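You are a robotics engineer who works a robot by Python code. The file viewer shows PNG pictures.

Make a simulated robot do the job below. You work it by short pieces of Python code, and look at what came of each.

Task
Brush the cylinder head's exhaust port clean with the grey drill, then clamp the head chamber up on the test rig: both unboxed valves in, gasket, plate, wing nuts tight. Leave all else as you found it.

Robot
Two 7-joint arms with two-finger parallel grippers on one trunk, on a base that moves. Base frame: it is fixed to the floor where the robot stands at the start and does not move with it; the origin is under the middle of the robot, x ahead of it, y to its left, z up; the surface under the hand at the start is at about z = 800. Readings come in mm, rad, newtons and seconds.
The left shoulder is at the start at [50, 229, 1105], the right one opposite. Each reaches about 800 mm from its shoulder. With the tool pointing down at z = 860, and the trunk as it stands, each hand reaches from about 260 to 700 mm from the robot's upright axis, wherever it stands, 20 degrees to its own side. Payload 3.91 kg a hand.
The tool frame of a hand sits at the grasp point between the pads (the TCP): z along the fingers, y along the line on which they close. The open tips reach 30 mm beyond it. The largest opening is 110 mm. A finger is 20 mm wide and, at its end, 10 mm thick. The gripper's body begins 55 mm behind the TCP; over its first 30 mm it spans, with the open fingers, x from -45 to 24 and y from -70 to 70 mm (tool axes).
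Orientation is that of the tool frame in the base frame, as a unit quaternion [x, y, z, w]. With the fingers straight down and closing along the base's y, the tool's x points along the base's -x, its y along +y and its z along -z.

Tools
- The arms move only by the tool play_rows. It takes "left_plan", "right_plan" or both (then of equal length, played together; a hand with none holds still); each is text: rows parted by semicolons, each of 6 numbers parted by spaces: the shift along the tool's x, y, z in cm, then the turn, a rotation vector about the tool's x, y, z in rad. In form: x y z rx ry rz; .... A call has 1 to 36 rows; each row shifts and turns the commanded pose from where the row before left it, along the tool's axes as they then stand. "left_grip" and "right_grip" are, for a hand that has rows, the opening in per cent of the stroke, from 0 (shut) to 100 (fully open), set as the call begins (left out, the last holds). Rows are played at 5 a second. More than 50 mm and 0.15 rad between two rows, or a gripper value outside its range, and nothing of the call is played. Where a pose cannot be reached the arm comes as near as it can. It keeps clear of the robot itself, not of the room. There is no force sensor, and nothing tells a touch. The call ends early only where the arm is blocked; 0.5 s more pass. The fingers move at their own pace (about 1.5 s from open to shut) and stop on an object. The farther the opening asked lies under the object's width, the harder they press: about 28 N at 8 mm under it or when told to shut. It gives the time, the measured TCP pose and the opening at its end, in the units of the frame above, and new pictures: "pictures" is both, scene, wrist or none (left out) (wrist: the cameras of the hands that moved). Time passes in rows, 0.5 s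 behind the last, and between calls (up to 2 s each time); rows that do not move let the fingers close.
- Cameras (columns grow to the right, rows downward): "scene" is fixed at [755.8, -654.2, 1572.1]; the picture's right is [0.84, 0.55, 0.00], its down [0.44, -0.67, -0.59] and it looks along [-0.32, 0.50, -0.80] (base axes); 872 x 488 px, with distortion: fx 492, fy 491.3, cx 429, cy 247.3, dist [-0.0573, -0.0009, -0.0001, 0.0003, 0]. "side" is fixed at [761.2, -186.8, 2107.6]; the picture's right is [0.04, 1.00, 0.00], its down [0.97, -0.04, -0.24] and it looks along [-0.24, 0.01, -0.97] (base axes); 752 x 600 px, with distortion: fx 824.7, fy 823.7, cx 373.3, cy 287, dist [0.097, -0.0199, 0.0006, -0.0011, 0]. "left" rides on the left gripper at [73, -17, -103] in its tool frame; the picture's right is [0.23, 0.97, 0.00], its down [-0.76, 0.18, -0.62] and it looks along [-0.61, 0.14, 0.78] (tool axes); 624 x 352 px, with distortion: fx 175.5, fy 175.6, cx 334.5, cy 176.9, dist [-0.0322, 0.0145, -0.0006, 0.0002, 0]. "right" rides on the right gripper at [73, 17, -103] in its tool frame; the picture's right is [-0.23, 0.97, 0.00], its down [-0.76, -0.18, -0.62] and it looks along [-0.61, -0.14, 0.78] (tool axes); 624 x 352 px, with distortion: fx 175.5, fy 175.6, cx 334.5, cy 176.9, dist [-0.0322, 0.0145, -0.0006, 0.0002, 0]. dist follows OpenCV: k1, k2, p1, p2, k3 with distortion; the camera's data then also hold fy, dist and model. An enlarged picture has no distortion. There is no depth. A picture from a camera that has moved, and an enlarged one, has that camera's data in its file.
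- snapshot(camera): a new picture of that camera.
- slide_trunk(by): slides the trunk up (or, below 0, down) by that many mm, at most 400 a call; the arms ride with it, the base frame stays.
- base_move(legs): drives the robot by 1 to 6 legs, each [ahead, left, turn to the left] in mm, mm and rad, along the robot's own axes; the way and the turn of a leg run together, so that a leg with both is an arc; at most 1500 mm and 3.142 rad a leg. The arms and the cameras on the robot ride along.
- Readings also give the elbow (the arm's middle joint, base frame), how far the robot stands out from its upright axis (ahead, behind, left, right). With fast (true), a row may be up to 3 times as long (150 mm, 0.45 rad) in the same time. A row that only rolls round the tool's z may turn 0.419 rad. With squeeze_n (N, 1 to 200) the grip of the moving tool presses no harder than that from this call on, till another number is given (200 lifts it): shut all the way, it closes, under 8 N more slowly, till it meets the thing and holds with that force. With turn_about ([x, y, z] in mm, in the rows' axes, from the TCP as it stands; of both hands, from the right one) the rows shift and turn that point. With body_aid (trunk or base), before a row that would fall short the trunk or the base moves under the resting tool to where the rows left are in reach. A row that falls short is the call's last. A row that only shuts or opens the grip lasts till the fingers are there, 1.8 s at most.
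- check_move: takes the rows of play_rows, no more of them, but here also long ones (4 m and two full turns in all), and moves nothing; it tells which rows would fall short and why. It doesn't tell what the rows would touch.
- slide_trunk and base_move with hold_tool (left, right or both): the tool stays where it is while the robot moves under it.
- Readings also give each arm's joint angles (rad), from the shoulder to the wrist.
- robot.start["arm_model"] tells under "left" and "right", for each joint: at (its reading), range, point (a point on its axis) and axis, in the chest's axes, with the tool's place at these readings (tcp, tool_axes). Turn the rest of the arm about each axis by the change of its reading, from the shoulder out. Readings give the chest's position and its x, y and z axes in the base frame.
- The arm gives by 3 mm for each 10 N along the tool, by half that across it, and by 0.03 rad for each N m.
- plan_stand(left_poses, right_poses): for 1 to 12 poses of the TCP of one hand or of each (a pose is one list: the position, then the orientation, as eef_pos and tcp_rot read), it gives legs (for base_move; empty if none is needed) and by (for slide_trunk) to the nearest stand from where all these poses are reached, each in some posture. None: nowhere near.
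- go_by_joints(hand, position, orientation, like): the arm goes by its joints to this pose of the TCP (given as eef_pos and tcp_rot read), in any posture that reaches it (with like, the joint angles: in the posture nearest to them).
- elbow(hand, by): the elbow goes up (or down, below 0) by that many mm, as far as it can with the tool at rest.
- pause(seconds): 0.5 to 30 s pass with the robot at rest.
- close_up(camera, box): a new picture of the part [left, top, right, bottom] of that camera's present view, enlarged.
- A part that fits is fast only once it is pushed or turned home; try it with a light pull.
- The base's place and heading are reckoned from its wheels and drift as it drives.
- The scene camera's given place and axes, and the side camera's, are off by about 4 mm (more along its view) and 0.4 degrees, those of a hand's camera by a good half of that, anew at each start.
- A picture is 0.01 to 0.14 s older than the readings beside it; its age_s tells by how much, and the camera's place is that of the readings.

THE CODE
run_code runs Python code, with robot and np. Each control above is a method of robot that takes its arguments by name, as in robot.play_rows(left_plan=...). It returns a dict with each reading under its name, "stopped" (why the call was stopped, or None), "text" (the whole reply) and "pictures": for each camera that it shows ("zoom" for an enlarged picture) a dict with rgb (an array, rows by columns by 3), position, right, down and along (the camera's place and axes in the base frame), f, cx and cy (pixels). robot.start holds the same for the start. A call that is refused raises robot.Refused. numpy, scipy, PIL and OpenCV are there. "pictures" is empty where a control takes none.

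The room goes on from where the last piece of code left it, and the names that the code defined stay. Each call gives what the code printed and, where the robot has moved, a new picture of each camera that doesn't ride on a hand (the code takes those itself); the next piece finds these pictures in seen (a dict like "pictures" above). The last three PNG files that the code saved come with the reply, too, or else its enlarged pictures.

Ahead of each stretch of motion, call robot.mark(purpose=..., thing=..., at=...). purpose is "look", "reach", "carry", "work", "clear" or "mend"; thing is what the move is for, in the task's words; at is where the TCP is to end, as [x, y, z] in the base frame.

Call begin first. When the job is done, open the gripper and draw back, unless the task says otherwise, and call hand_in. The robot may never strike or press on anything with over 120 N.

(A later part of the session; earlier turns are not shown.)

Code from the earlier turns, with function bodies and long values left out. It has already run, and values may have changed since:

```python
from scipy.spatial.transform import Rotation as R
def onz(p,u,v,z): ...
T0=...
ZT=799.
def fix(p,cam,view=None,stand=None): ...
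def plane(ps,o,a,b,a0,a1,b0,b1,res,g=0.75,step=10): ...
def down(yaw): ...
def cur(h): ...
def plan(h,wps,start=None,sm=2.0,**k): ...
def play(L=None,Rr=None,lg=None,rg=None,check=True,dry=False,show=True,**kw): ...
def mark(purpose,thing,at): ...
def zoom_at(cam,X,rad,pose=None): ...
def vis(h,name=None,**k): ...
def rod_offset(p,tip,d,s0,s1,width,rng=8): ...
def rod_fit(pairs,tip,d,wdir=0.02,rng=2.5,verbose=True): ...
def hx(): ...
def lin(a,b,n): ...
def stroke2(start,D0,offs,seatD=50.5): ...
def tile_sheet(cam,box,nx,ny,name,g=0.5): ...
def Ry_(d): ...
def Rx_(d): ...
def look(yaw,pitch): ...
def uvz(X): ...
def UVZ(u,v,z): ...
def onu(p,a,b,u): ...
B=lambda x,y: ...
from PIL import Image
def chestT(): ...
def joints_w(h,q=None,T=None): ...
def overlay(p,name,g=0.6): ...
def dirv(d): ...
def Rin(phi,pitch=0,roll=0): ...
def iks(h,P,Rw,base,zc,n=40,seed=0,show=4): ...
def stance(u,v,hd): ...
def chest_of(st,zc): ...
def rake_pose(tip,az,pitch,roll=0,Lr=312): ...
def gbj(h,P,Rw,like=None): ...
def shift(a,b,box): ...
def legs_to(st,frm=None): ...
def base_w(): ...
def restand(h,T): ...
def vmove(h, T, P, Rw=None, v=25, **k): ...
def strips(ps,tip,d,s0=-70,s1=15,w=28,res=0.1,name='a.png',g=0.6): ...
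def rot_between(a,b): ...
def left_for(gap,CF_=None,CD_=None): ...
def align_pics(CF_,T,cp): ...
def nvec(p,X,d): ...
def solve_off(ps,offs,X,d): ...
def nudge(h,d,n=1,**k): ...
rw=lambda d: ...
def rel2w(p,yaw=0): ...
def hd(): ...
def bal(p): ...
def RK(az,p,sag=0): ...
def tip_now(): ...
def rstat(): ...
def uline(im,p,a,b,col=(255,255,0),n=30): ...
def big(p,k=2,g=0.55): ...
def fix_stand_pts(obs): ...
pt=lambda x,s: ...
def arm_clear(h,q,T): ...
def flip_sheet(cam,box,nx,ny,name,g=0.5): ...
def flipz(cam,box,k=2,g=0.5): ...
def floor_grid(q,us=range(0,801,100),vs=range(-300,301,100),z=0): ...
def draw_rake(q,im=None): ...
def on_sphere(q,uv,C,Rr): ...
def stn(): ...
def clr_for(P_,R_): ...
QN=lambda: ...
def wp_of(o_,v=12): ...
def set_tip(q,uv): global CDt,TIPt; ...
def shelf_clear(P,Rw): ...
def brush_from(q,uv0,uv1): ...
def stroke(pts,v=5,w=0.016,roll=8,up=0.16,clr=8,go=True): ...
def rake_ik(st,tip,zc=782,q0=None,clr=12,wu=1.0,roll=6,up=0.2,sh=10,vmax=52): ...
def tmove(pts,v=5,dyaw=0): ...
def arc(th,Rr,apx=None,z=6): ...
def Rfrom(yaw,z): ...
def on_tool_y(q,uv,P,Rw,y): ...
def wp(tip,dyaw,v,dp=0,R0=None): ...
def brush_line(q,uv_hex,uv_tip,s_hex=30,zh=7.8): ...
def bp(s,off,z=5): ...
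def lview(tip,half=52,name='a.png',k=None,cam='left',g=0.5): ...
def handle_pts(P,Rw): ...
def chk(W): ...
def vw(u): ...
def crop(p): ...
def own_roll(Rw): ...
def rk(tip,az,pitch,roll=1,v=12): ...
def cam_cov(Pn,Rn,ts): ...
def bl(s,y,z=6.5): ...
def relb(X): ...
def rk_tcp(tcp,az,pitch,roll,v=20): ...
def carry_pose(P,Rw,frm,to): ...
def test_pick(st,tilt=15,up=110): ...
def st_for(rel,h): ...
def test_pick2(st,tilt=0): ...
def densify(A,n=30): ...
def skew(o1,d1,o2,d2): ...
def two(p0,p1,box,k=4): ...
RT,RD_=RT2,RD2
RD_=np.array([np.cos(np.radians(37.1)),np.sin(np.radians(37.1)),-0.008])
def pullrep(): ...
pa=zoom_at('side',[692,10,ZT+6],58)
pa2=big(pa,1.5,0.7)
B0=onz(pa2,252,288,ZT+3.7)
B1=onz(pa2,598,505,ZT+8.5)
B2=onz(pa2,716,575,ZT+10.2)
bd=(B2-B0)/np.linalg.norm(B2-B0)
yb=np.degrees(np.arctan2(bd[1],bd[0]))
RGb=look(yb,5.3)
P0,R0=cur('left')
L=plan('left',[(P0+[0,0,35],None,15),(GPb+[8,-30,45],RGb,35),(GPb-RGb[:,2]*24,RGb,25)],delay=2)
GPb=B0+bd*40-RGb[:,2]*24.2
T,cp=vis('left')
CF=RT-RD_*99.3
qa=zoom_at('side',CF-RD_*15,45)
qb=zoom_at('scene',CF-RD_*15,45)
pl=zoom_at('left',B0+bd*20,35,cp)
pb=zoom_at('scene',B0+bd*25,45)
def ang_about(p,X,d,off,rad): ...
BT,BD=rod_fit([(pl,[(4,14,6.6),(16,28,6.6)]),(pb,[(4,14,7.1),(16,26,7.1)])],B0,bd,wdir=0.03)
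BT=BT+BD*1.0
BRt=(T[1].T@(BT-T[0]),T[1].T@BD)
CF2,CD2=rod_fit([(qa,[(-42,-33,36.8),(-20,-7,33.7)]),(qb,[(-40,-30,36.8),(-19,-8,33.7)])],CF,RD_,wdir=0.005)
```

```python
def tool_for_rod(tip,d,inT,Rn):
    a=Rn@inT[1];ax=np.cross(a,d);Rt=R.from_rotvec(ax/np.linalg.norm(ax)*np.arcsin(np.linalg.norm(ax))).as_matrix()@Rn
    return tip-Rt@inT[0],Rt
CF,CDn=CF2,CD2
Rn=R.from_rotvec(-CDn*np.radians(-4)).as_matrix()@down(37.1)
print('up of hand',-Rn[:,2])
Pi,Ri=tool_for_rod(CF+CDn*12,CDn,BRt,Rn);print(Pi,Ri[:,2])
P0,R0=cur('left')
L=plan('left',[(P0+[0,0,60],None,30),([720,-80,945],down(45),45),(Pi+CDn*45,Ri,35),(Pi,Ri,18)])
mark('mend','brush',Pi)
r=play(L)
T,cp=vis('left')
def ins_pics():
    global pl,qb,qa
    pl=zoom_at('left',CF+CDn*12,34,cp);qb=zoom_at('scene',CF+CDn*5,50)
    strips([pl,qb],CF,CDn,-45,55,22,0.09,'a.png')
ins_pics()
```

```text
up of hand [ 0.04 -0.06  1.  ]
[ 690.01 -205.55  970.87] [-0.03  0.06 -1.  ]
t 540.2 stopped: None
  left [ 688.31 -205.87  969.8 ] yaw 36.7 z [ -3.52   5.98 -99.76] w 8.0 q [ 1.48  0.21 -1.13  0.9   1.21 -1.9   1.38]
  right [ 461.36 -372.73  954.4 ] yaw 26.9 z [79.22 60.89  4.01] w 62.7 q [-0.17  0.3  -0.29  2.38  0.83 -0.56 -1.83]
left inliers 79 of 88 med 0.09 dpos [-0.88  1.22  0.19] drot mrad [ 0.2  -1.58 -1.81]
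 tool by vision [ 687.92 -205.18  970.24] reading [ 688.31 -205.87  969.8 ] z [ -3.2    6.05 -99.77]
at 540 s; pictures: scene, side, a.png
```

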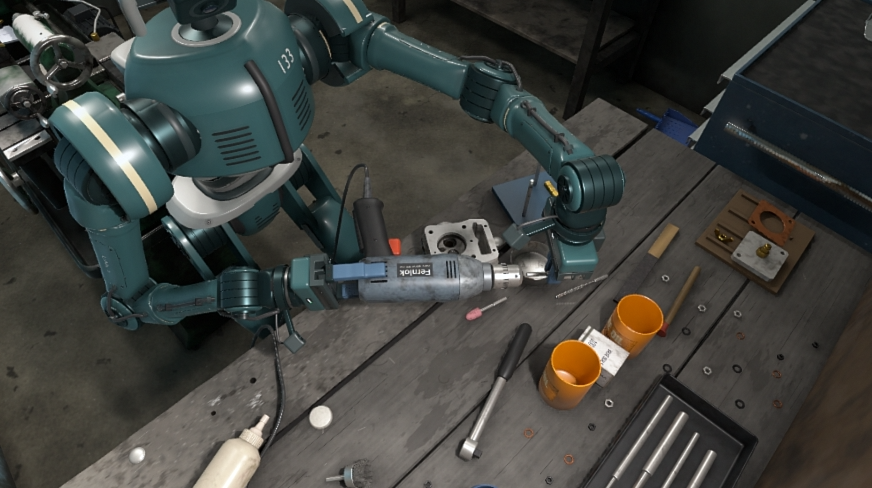

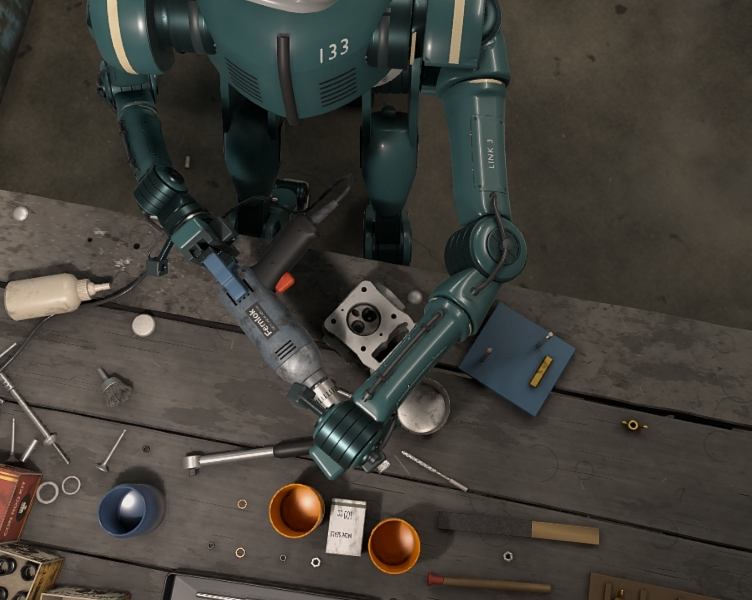

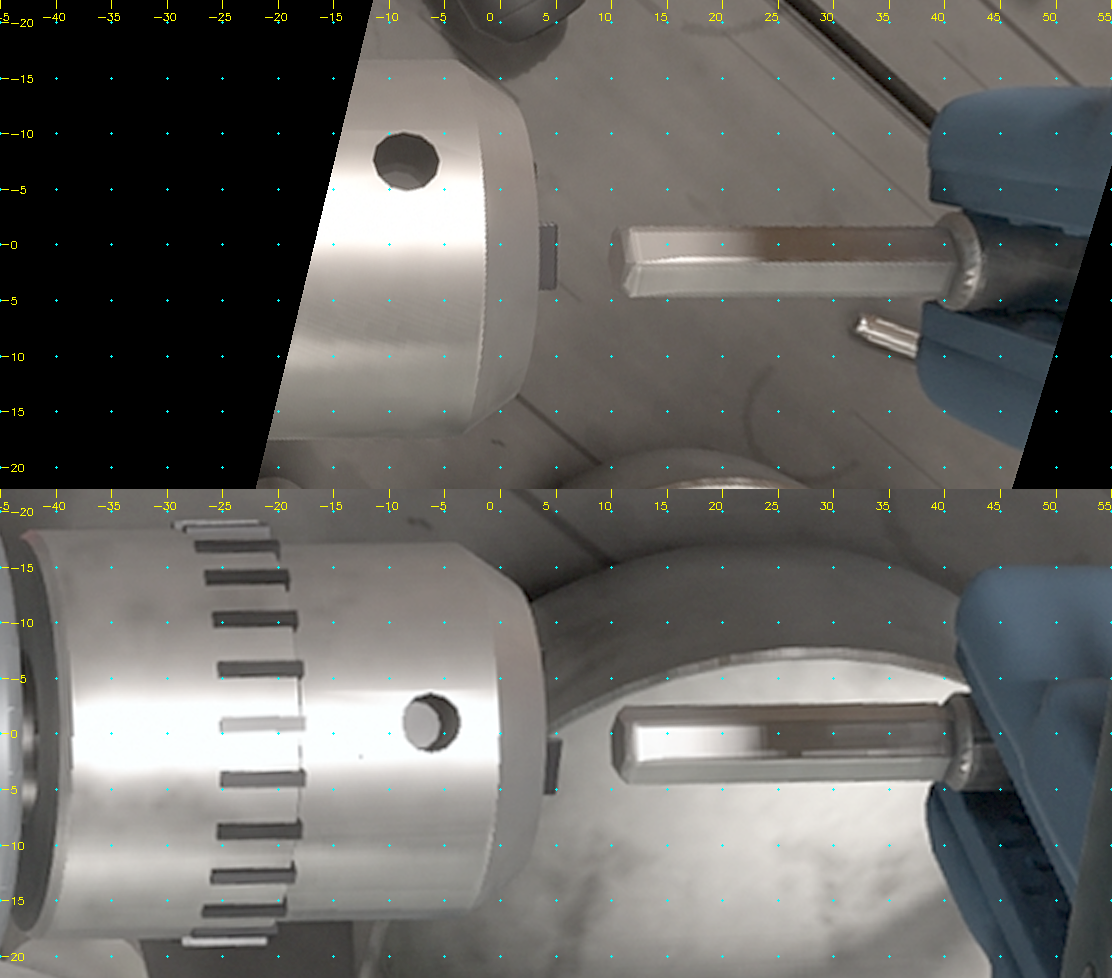

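```python
dl=solve_off([pl,qb],[-1.25,-1.25],CF,CDn);print(dl)
nudge('left',dl-CDn*5.5,2)
T,cp=vis('left');ins_pics()
for p,wc,ws in((pl,33.9,6.35),(qb,33.7,7.0)):
    print(rod_offset(p,CF,CDn,-11,-6,wc,2.5)[:2],rod_offset(p,CF,CDn,8,16,ws,2.5)[:2],rod_offset(p,CF,CDn,22,32,ws,2.5)[:2])
```

```text
[ 0.7  -0.95 -0.47]
t 541.3 stopped: None
  left [ 684.27 -209.84  970.4 ] yaw 36.7 z [ -3.52   5.98 -99.76] w 8.0 q [ 1.48  0.21 -1.13  0.92  1.21 -1.91  1.4 ]
  right [ 461.36 -372.73  954.4 ] yaw 26.9 z [79.22 60.89  4.01] w 62.7 q [-0.17  0.3  -0.29  2.38  0.83 -0.56 -1.83]
left inliers 76 of 84 med 0.09 dpos [ 0.13  1.32 -0.6 ] drot mrad [ 0.51 -0.42 -0.94]
 tool by vision [ 684.29 -209.45  969.75] reading [ 684.27 -209.84  970.4 ] z [ -3.22   6.06 -99.76]
(-0.04999999999999716, np.float64(33.4)) (0.4500000000000002, np.float64(5.85)) (0.1750000000000007, np.float64(6.299999999999998))
(-0.25, np.float64(33.79999999999997)) (-0.4499999999999993, np.float64(7.099999999999998)) (-0.5749999999999993, np.float64(6.849999999999999))
at 541 s; pictures: scene, side, a.png
```

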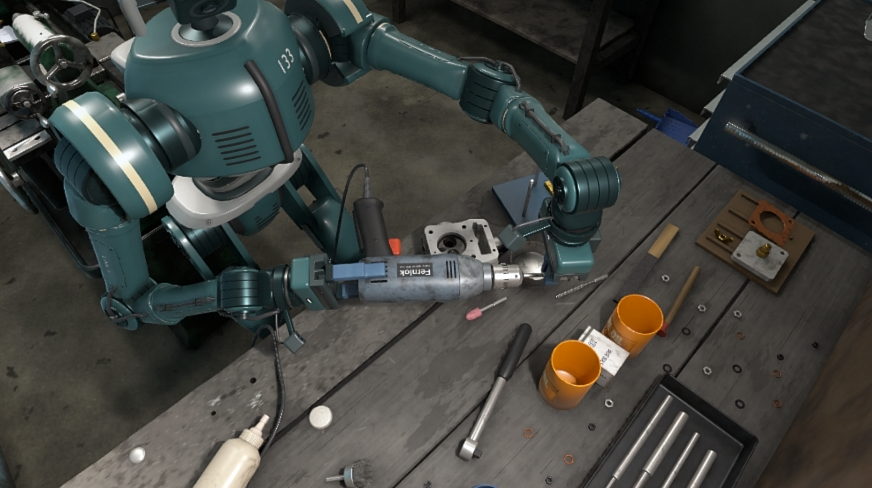

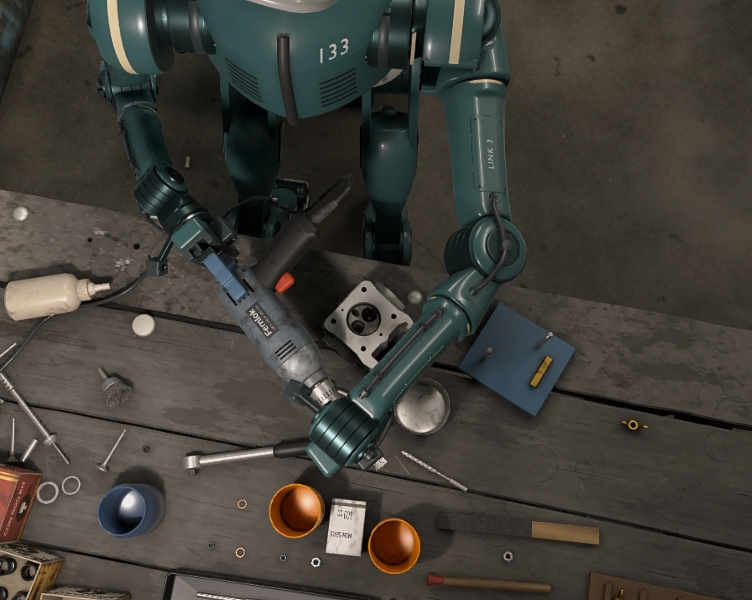

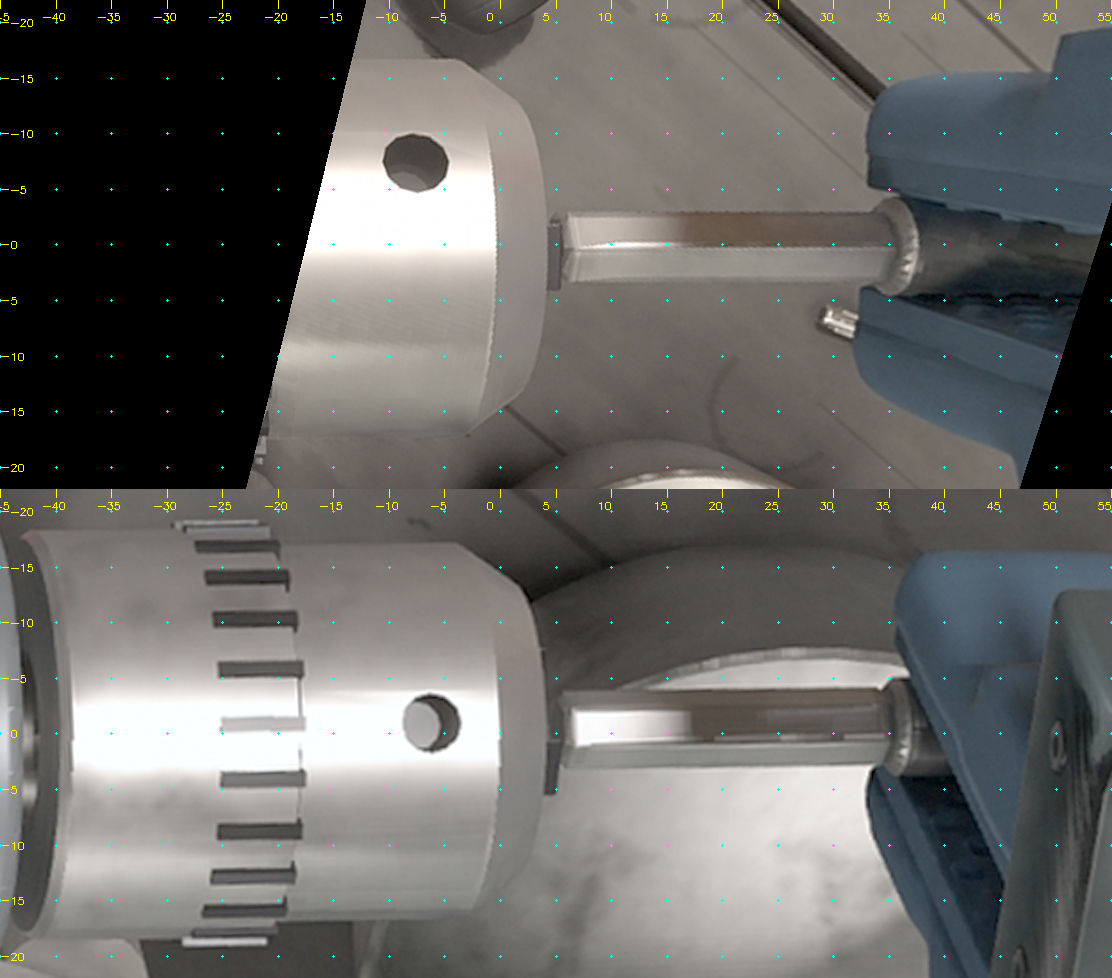

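```python
PR0=cur('right')[0];P0=cur('left')[0]
mark('mend','brush',P0-CDn*28)
nudge('left',-CDn*20,5)
print('left moved',(cur('left')[0]-P0)@CDn,'right moved',(cur('right')[0]-PR0)@CDn)
T,cp=vis('left');ins_pics()
```

```text
t 543.0 stopped: None
  left [ 672.92 -218.24  970.4 ] yaw 37.1 z [ -2.47   6.55 -99.75] w 8.0 q [ 1.51  0.24 -1.23  1.    1.31 -1.88  1.48]
  right [ 459.5  -374.76  954.5 ] yaw 26.5 z [78.96 61.22  4.25] w 62.7 q [-0.18  0.32 -0.29  2.39  0.84 -0.56 -1.83]
left moved -14.12296383823538 right moved -2.710491142217336
left inliers 64 of 77 med 0.11 dpos [-1.16  1.4  -0.74] drot mrad [-1.68  0.37 -0.25]
 tool by vision [ 671.38 -218.14  971.08] reading [ 672.92 -218.24  970.4 ] z [ -2.41   6.65 -99.75]
at 543 s; pictures: scene, side, a.png
```

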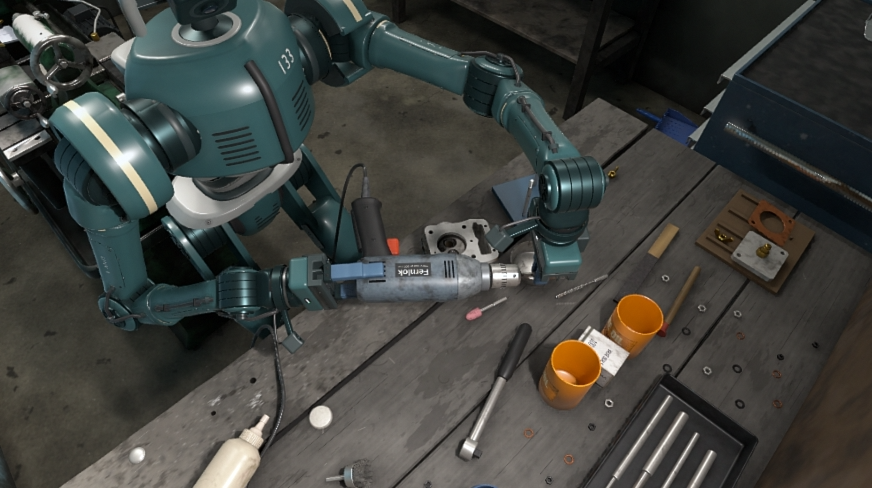

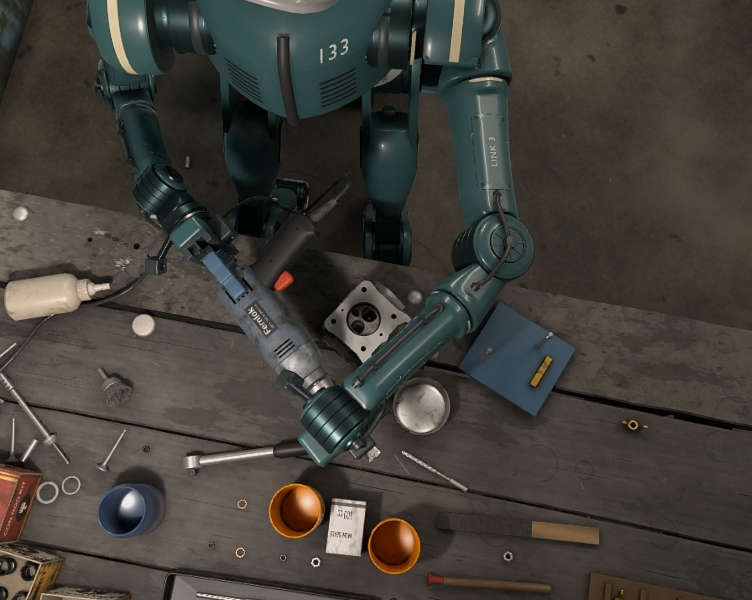

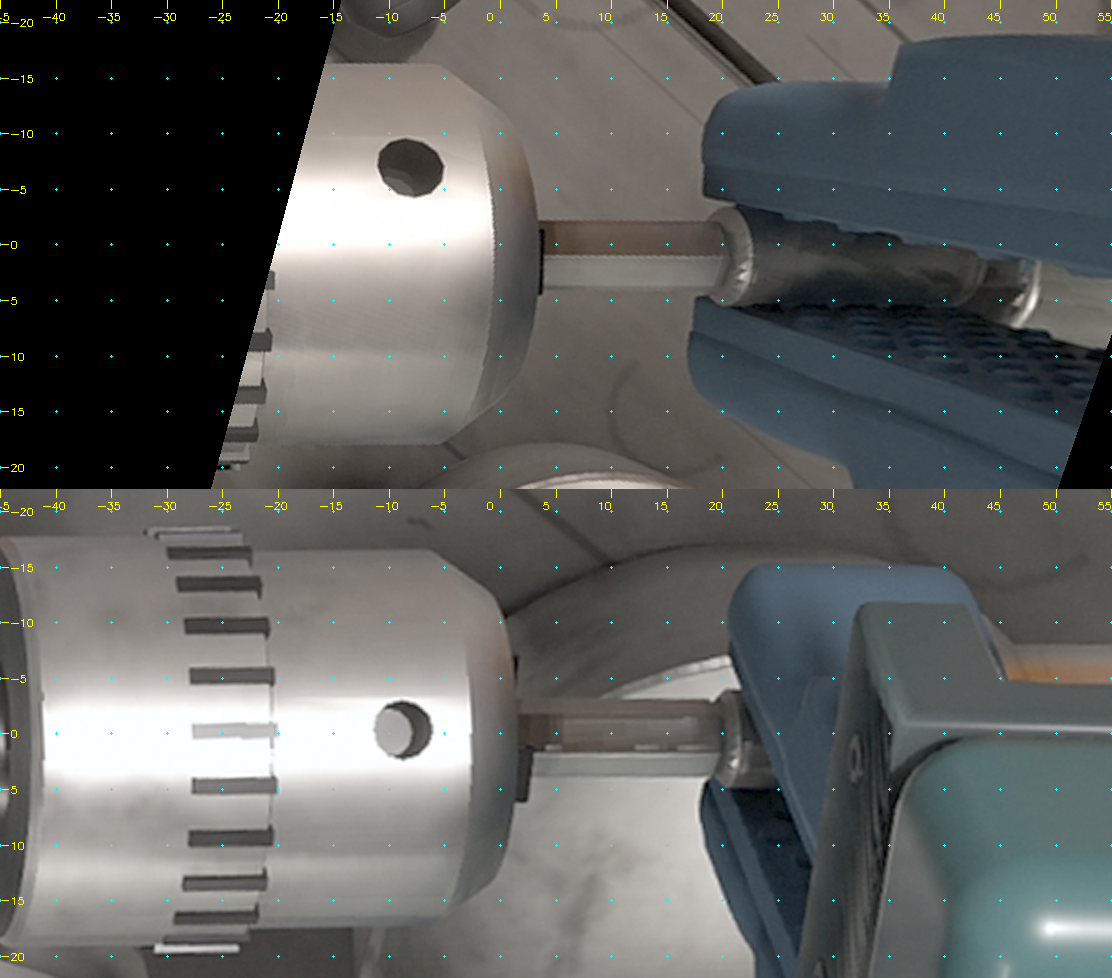

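```python
nudge('left',-CDn*14,4)
print('left moved',(cur('left')[0]-P0)@CDn,'right moved',(cur('right')[0]-PR0)@CDn)
T,cp=vis('left');ins_pics()
```

```text
t 544.5 stopped: None
  left [ 663.19 -222.61  970.5 ] yaw 37.6 z [ -1.56   7.5  -99.71] w 8.2 q [ 1.54  0.26 -1.31  1.05  1.38 -1.84  1.54]
  right [ 456.4  -375.01  954.7 ] yaw 27.2 z [78.83 61.41  3.95] w 62.7 q [-0.18  0.33 -0.28  2.4   0.84 -0.56 -1.83]
left moved -24.53528199976515 right moved -5.348782026959865
left inliers 56 of 66 med 0.09 dpos [-1.33  0.2   0.04] drot mrad [ 0.18 -2.06 -0.89]
 tool by vision [ 664.48 -222.38  970.45] reading [ 663.19 -222.61  970.5 ] z [ -1.3    7.5  -99.71]
at 544 s; pictures: scene, side, a.png
```

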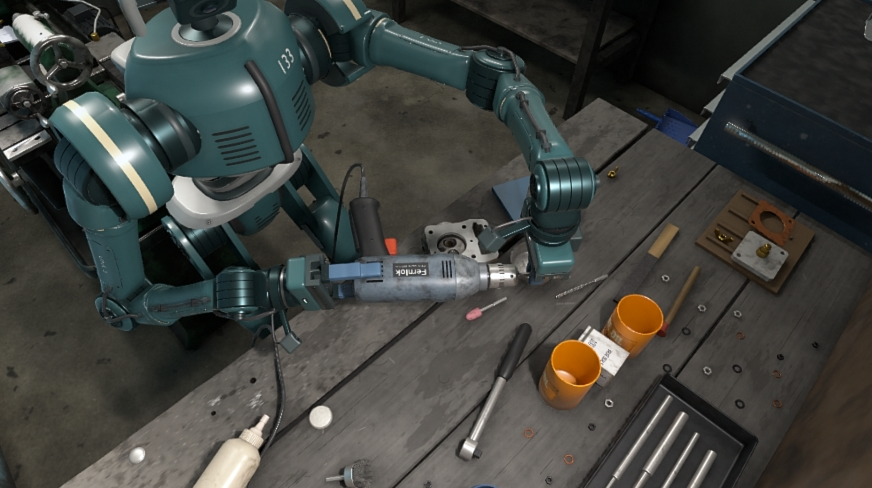

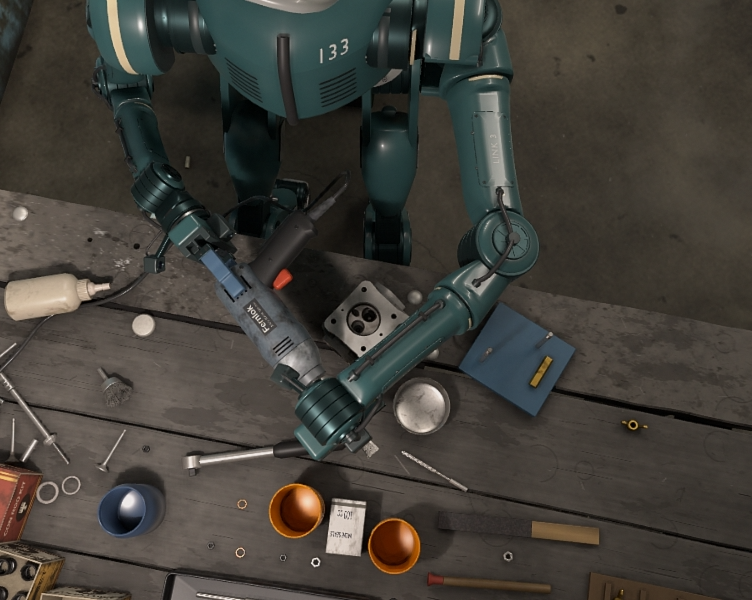

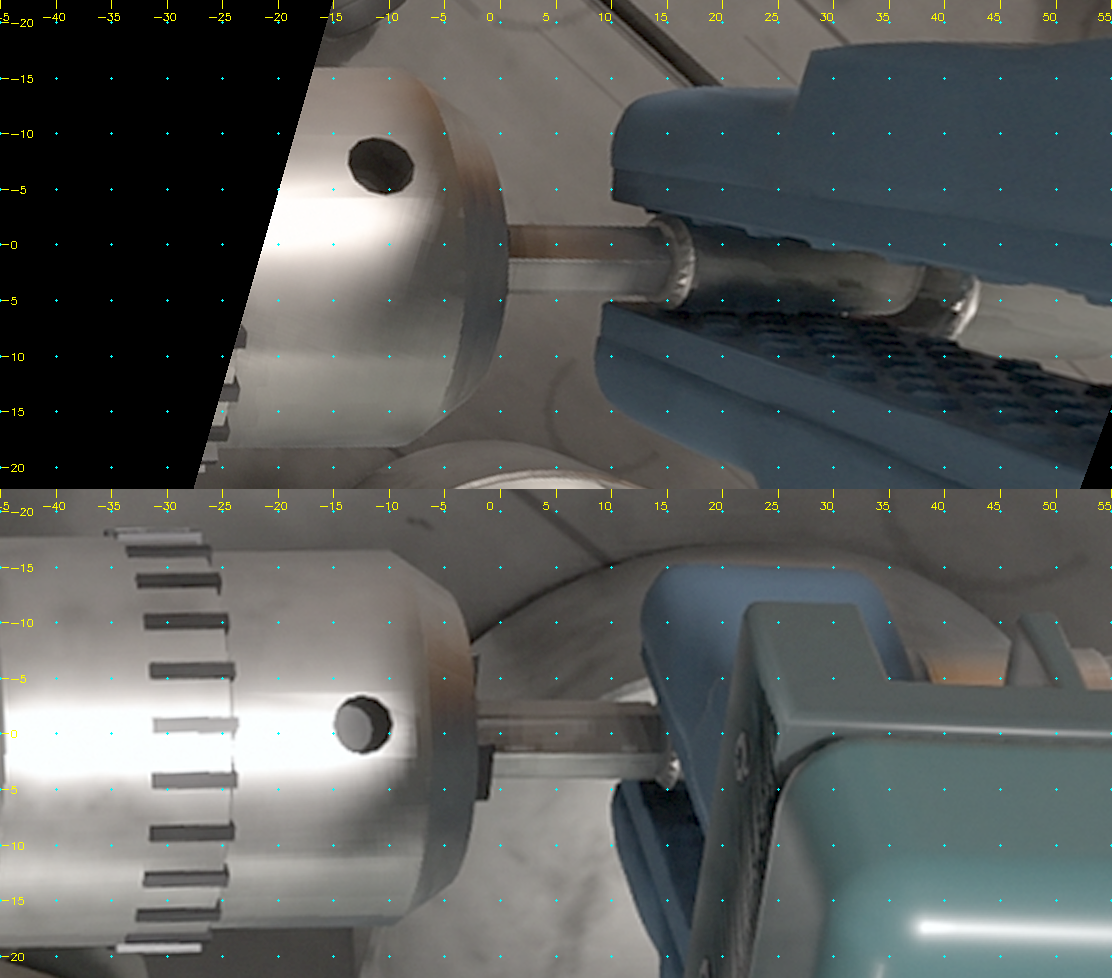

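```python
nudge('left',-CDn*7,3)
print('left moved',(cur('left')[0]-P0)@CDn,'right moved',(cur('right')[0]-PR0)@CDn)
T,cp=vis('left');ins_pics()
```

```text
t 545.8 stopped: None
  left [ 658.77 -226.88  970.8 ] yaw 37.3 z [ -1.67   7.25 -99.72] w 8.2 q [ 1.54  0.26 -1.31  1.07  1.39 -1.85  1.56]
  right [ 455.31 -375.43  954.3 ] yaw 26.9 z [78.87 61.34  4.07] w 62.7 q [-0.18  0.33 -0.28  2.4   0.84 -0.56 -1.83]
left moved -30.642893222338383 right moved -6.470804335842394
left inliers 52 of 61 med 0.09 dpos [-0.26 -0.05  0.89] drot mrad [ 0.69 -2.07 -1.11]
 tool by vision [ 657.82 -227.31  971.25] reading [ 658.77 -226.88  970.8 ] z [ -1.49   7.42 -99.71]
at 546 s; pictures: scene, side, a.png
```

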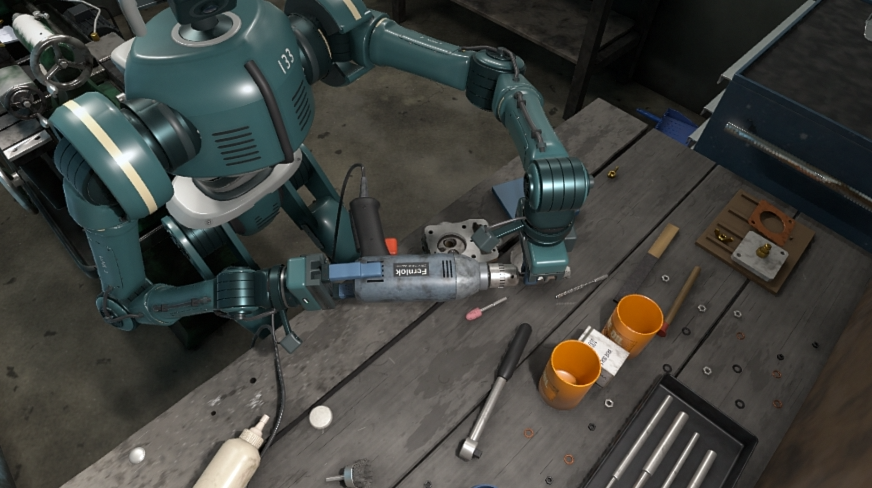

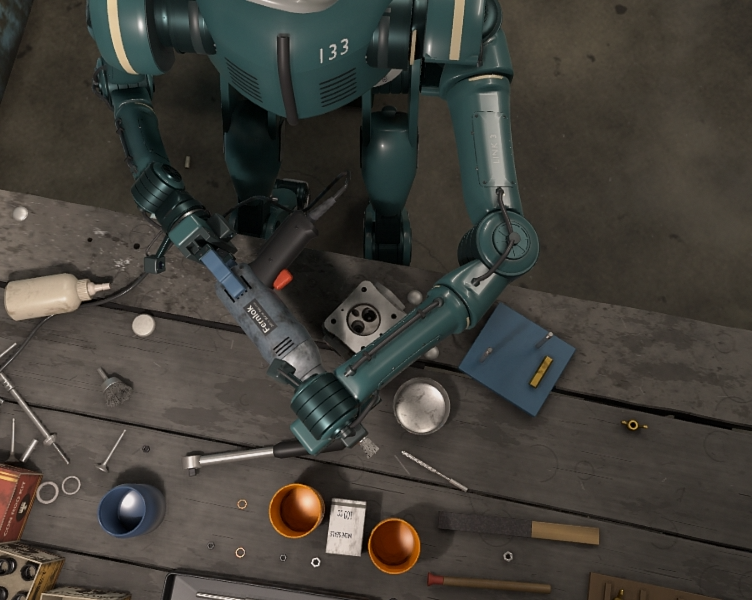

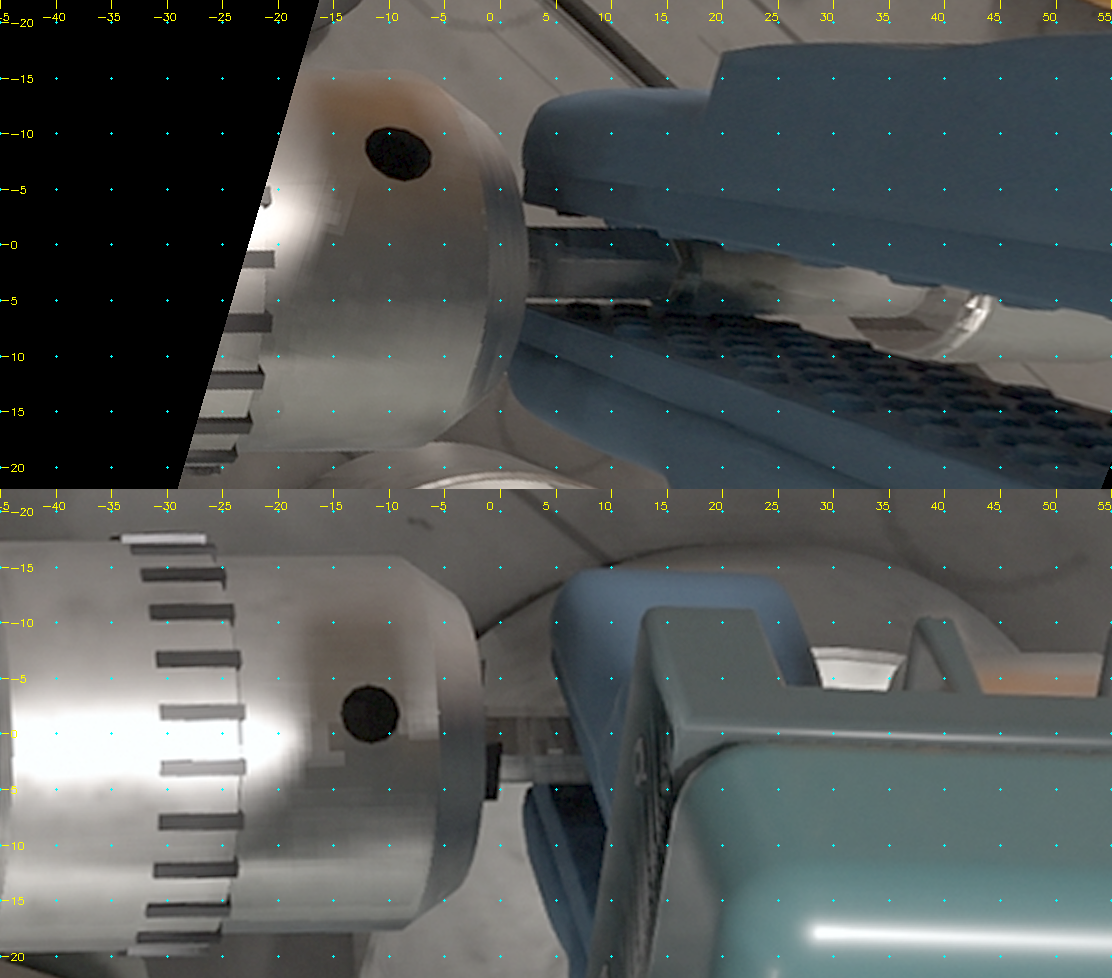

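```python
nudge('left',CDn*16,3,show=False)
print('left moved',(cur('left')[0]-P0)@CDn,'right moved',(cur('right')[0]-PR0)@CDn)
P1,R1=cur('left')
tgt=P1+CDn*((CF+CDn*(3.6+79+10+7)-P1)@CDn);print(tgt,(tgt-P1)@CDn)
mark('mend','brush',tgt)
r=play(plan('left',[(tgt,None,22)],delay=2),lg=32)
T,cp=vis('left')
def ins_pics2():
    global pl,qb,qa
    pl=zoom_at('left',CF+CDn*50,55,cp);qb=zoom_at('scene',CF+CDn*35,70)
    strips([pl,qb],CF,CDn,-25,110,22,0.11,'a.png')
ins_pics2()
```

```text
left moved -24.32788638679289 right moved 1.1987144088281998
[ 729.67 -179.04  969.02] 79.14864811335083
t 549.8 stopped: None
  left [ 730.32 -177.34  969.7 ] yaw 36.7 z [ -3.52   5.98 -99.76] w 32.2 q [ 1.61  0.13 -1.34  0.52  1.35 -1.77  1.14]
  right [ 460.77 -372.94  953.8 ] yaw 27.5 z [79.21 60.92  3.76] w 62.7 q [-0.17  0.3  -0.29  2.39  0.82 -0.57 -1.83]
left inliers 118 of 123 med 0.10 dpos [-0.53  1.18  1.1 ] drot mrad [-1.    0.74  0.59]
 tool by vision [ 729.42 -177.85  970.14] reading [ 730.32 -177.34  969.7 ] z [ -3.32   6.12 -99.76]
at 550 s; pictures: scene, side, a.png
```

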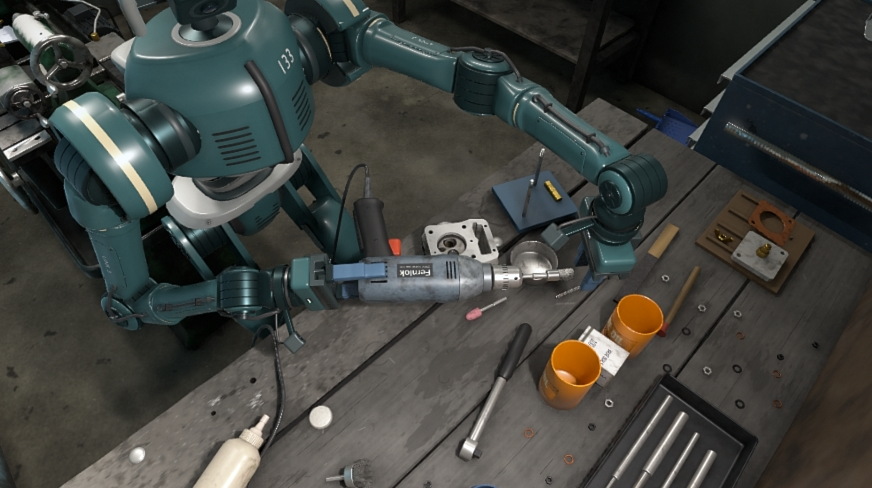

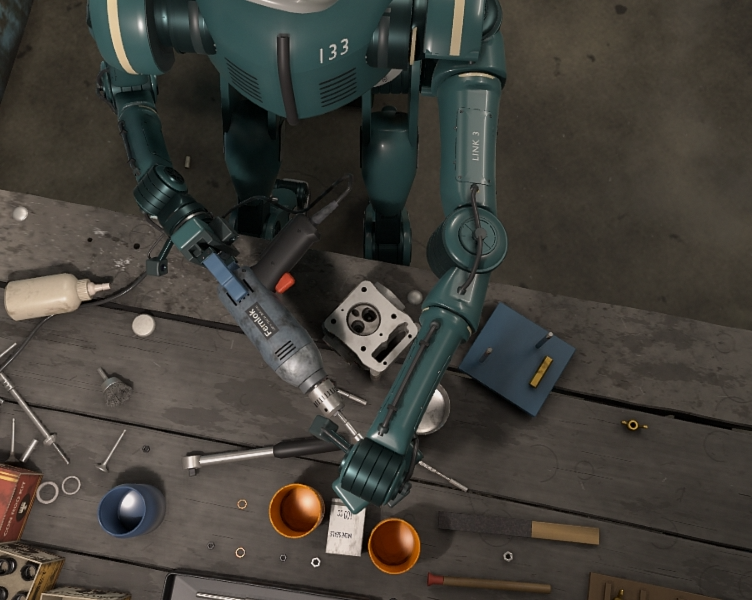

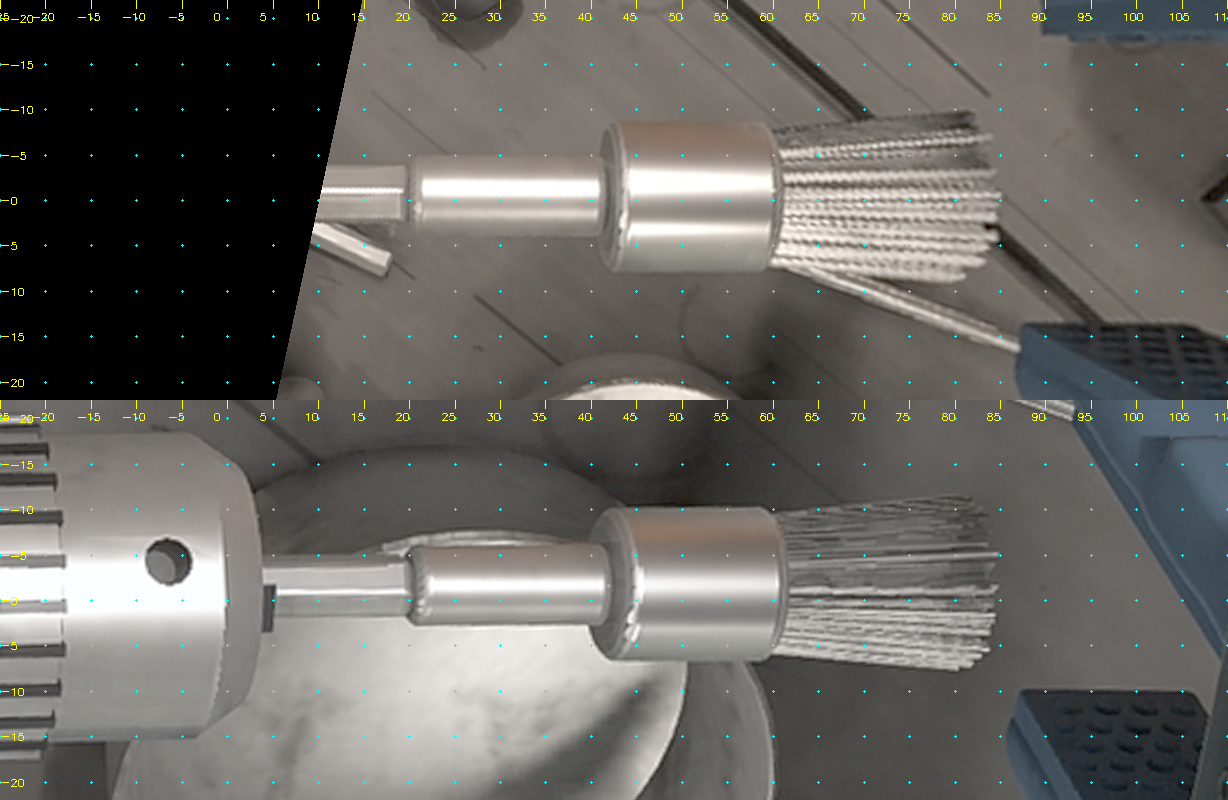

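```python
print(type(T0),{k:len(v) for k,v in T0.items()})
CF0=np.array([359,-171,830.]);cd0=dirv(115.7)
ims=[]
for k in T0:
    if k not in('side','scene'):continue
    ts=[fix(t,k) for t in T0[k]]
    n=nvec(ts[0],CF0,cd0);ims.append(plane(ts,CF0,n,cd0,-22,22,-25,110,0.11,g=0.6,step=5))
Image.fromarray(np.vstack(ims)).save('b.png')
```

```text
<class 'dict'> {'side': 12, 'scene': 16, 'right': 8, 'left': 8}
at 550 s; pictures: b.png
```

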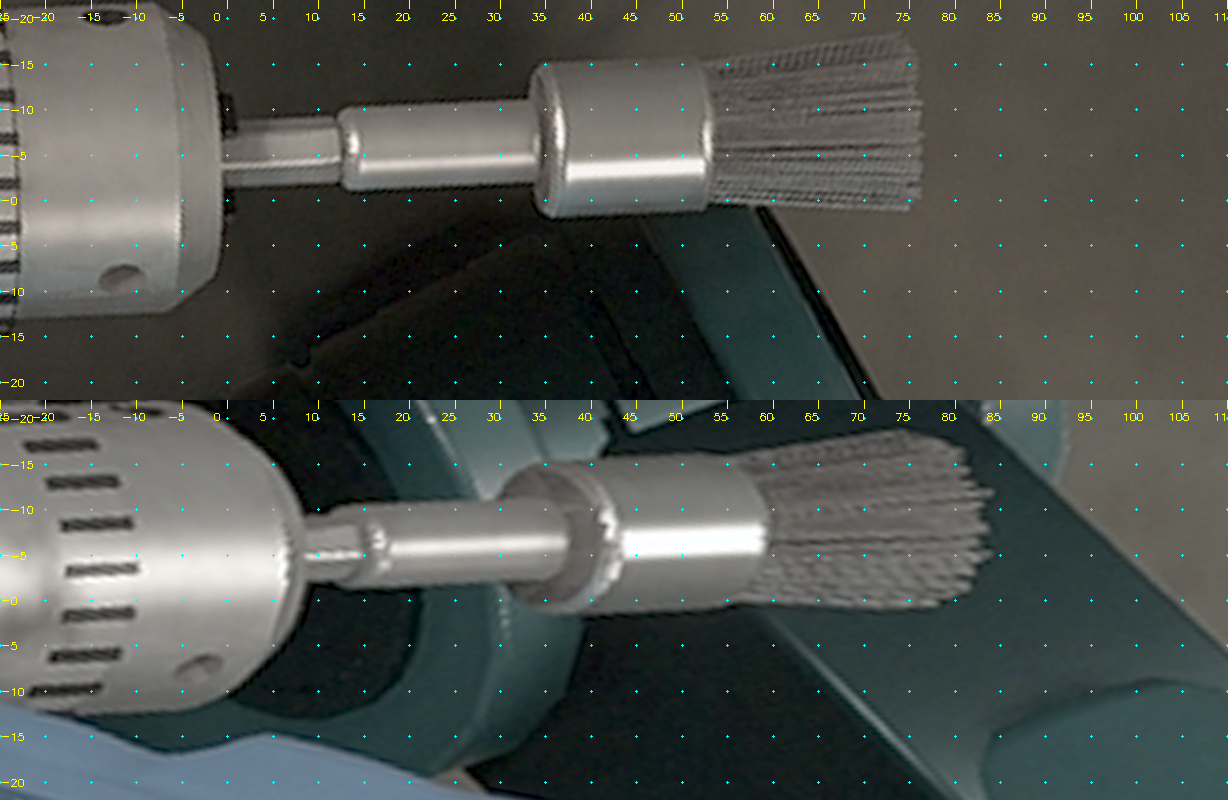

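```python
PR0=cur('right')[0];P1,R1=cur('left')
mark('mend','brush',P1-CDn*28)
r=play(plan('left',[(P1+[0,0,-6]-CDn*2,None,3),(P1+[0,0,-6]-CDn*28,None,5)],sm=1.0,delay=1),lg=0)
print('left moved',(cur('left')[0]-P1)@CDn,'right moved',(cur('right')[0]-PR0)@CDn)
T,cp=vis('left');ins_pics2()
```

```text
t 552.9 stopped: None
  left [ 714.14 -184.22  963.5 ] yaw 37.5 z [ -1.81   7.63 -99.69] w 0.0 q [ 1.57  0.21 -1.34  0.74  1.35 -1.79  1.29]
  right [ 454.73 -376.54  953.9 ] yaw 27.3 z [79.02 61.15  3.92] w 62.7 q [-0.19  0.33 -0.28  2.4   0.84 -0.56 -1.83]
left moved -17.014872018791383 right moved -6.997607203001886
left inliers 109 of 117 med 0.09 dpos [-0.85  0.26 -0.58] drot mrad [-0.23  0.03 -0.85]
 tool by vision [ 713.18 -185.04  963.31] reading [ 714.14 -184.22  963.5 ] z [ -1.62   7.7  -99.69]
at 553 s; pictures: scene, side, a.png
```

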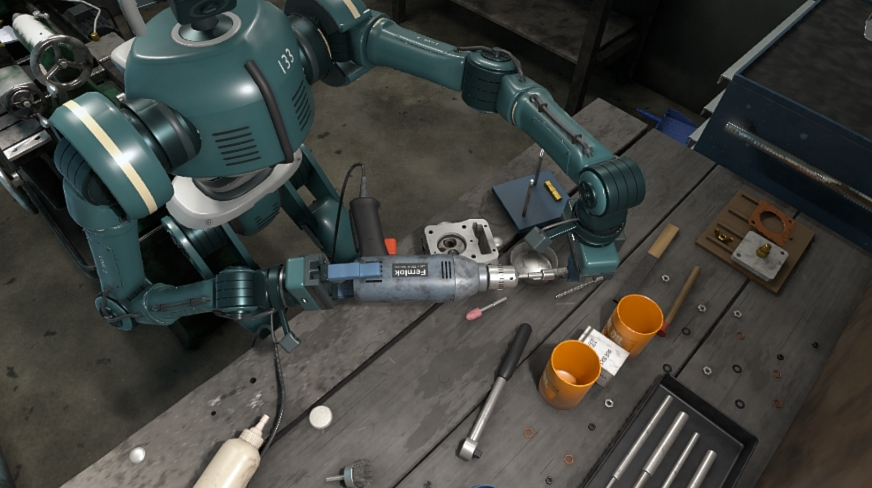

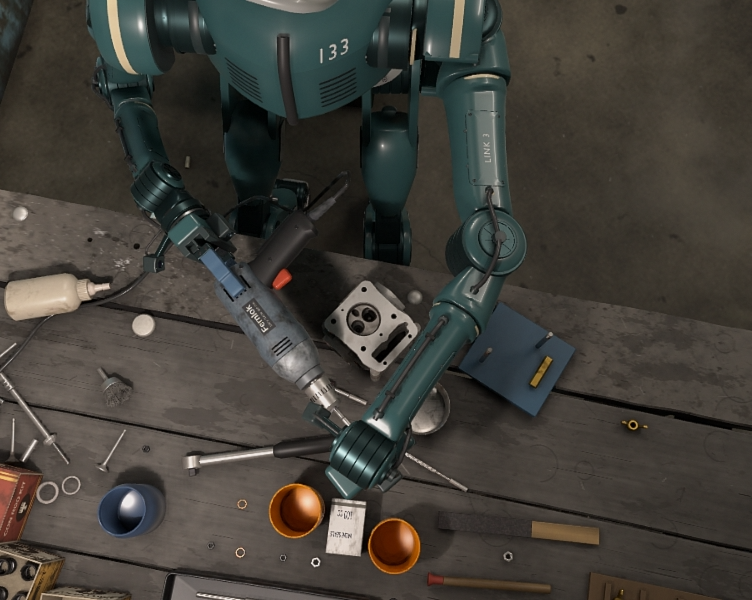

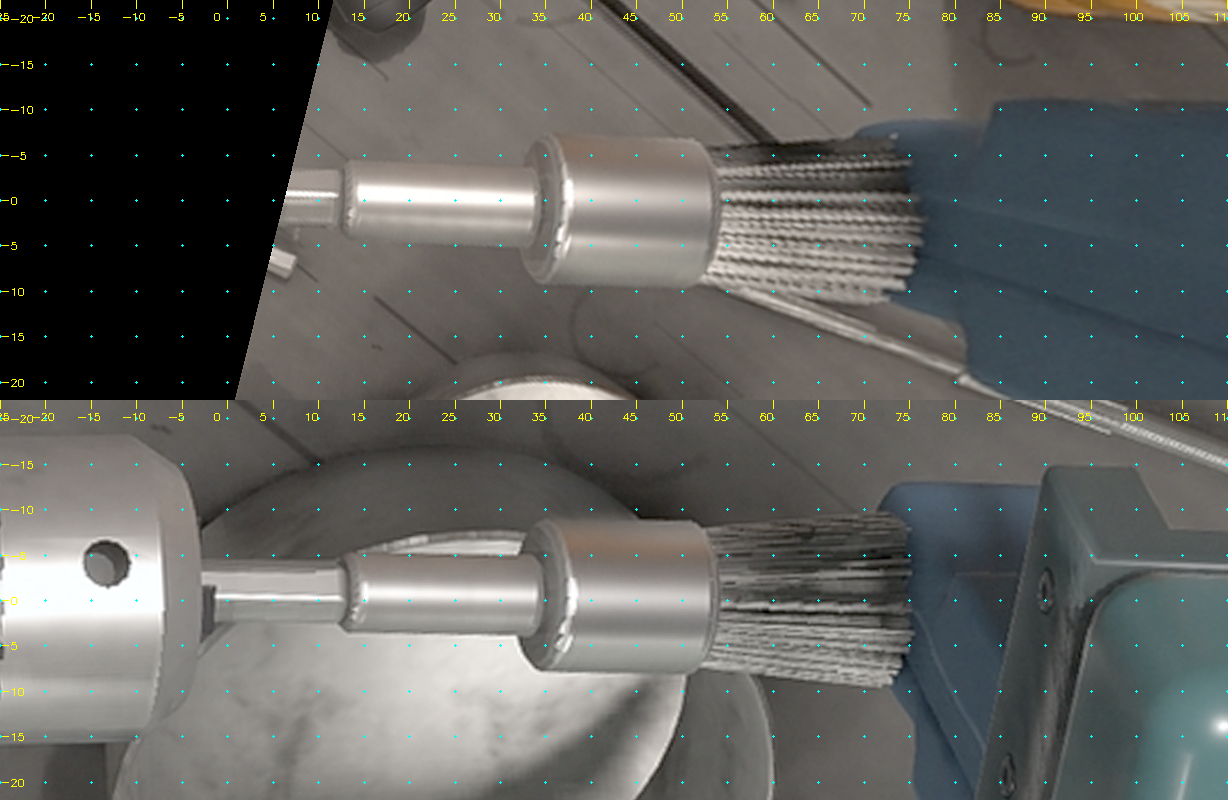

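```python
nudge('left',-CDn*6,3)
print('left moved',(cur('left')[0]-P1)@CDn,'right moved',(cur('right')[0]-PR0)@CDn)
T,cp=vis('left');ins_pics2()
```

```text
t 553.9 stopped: None
  left [ 710.16 -185.59  964.  ] yaw 37.8 z [ -1.08   7.88 -99.68] w 0.0 q [ 1.57  0.22 -1.34  0.78  1.34 -1.79  1.32]
  right [ 453.75 -377.66  954.3 ] yaw 27.8 z [78.78 61.47  3.77] w 62.7 q [-0.19  0.34 -0.28  2.41  0.85 -0.55 -1.83]
left moved -21.029129972835143 right moved -8.456080682869674
left inliers 109 of 117 med 0.09 dpos [-0.99  0.59  1.52] drot mrad [-1.62  0.16  0.55]
 tool by vision [ 710.04 -185.38  963.6 ] reading [ 710.16 -185.59  964.  ] z [ -1.05   8.15 -99.66]
at 554 s; pictures: scene, side, a.png
```

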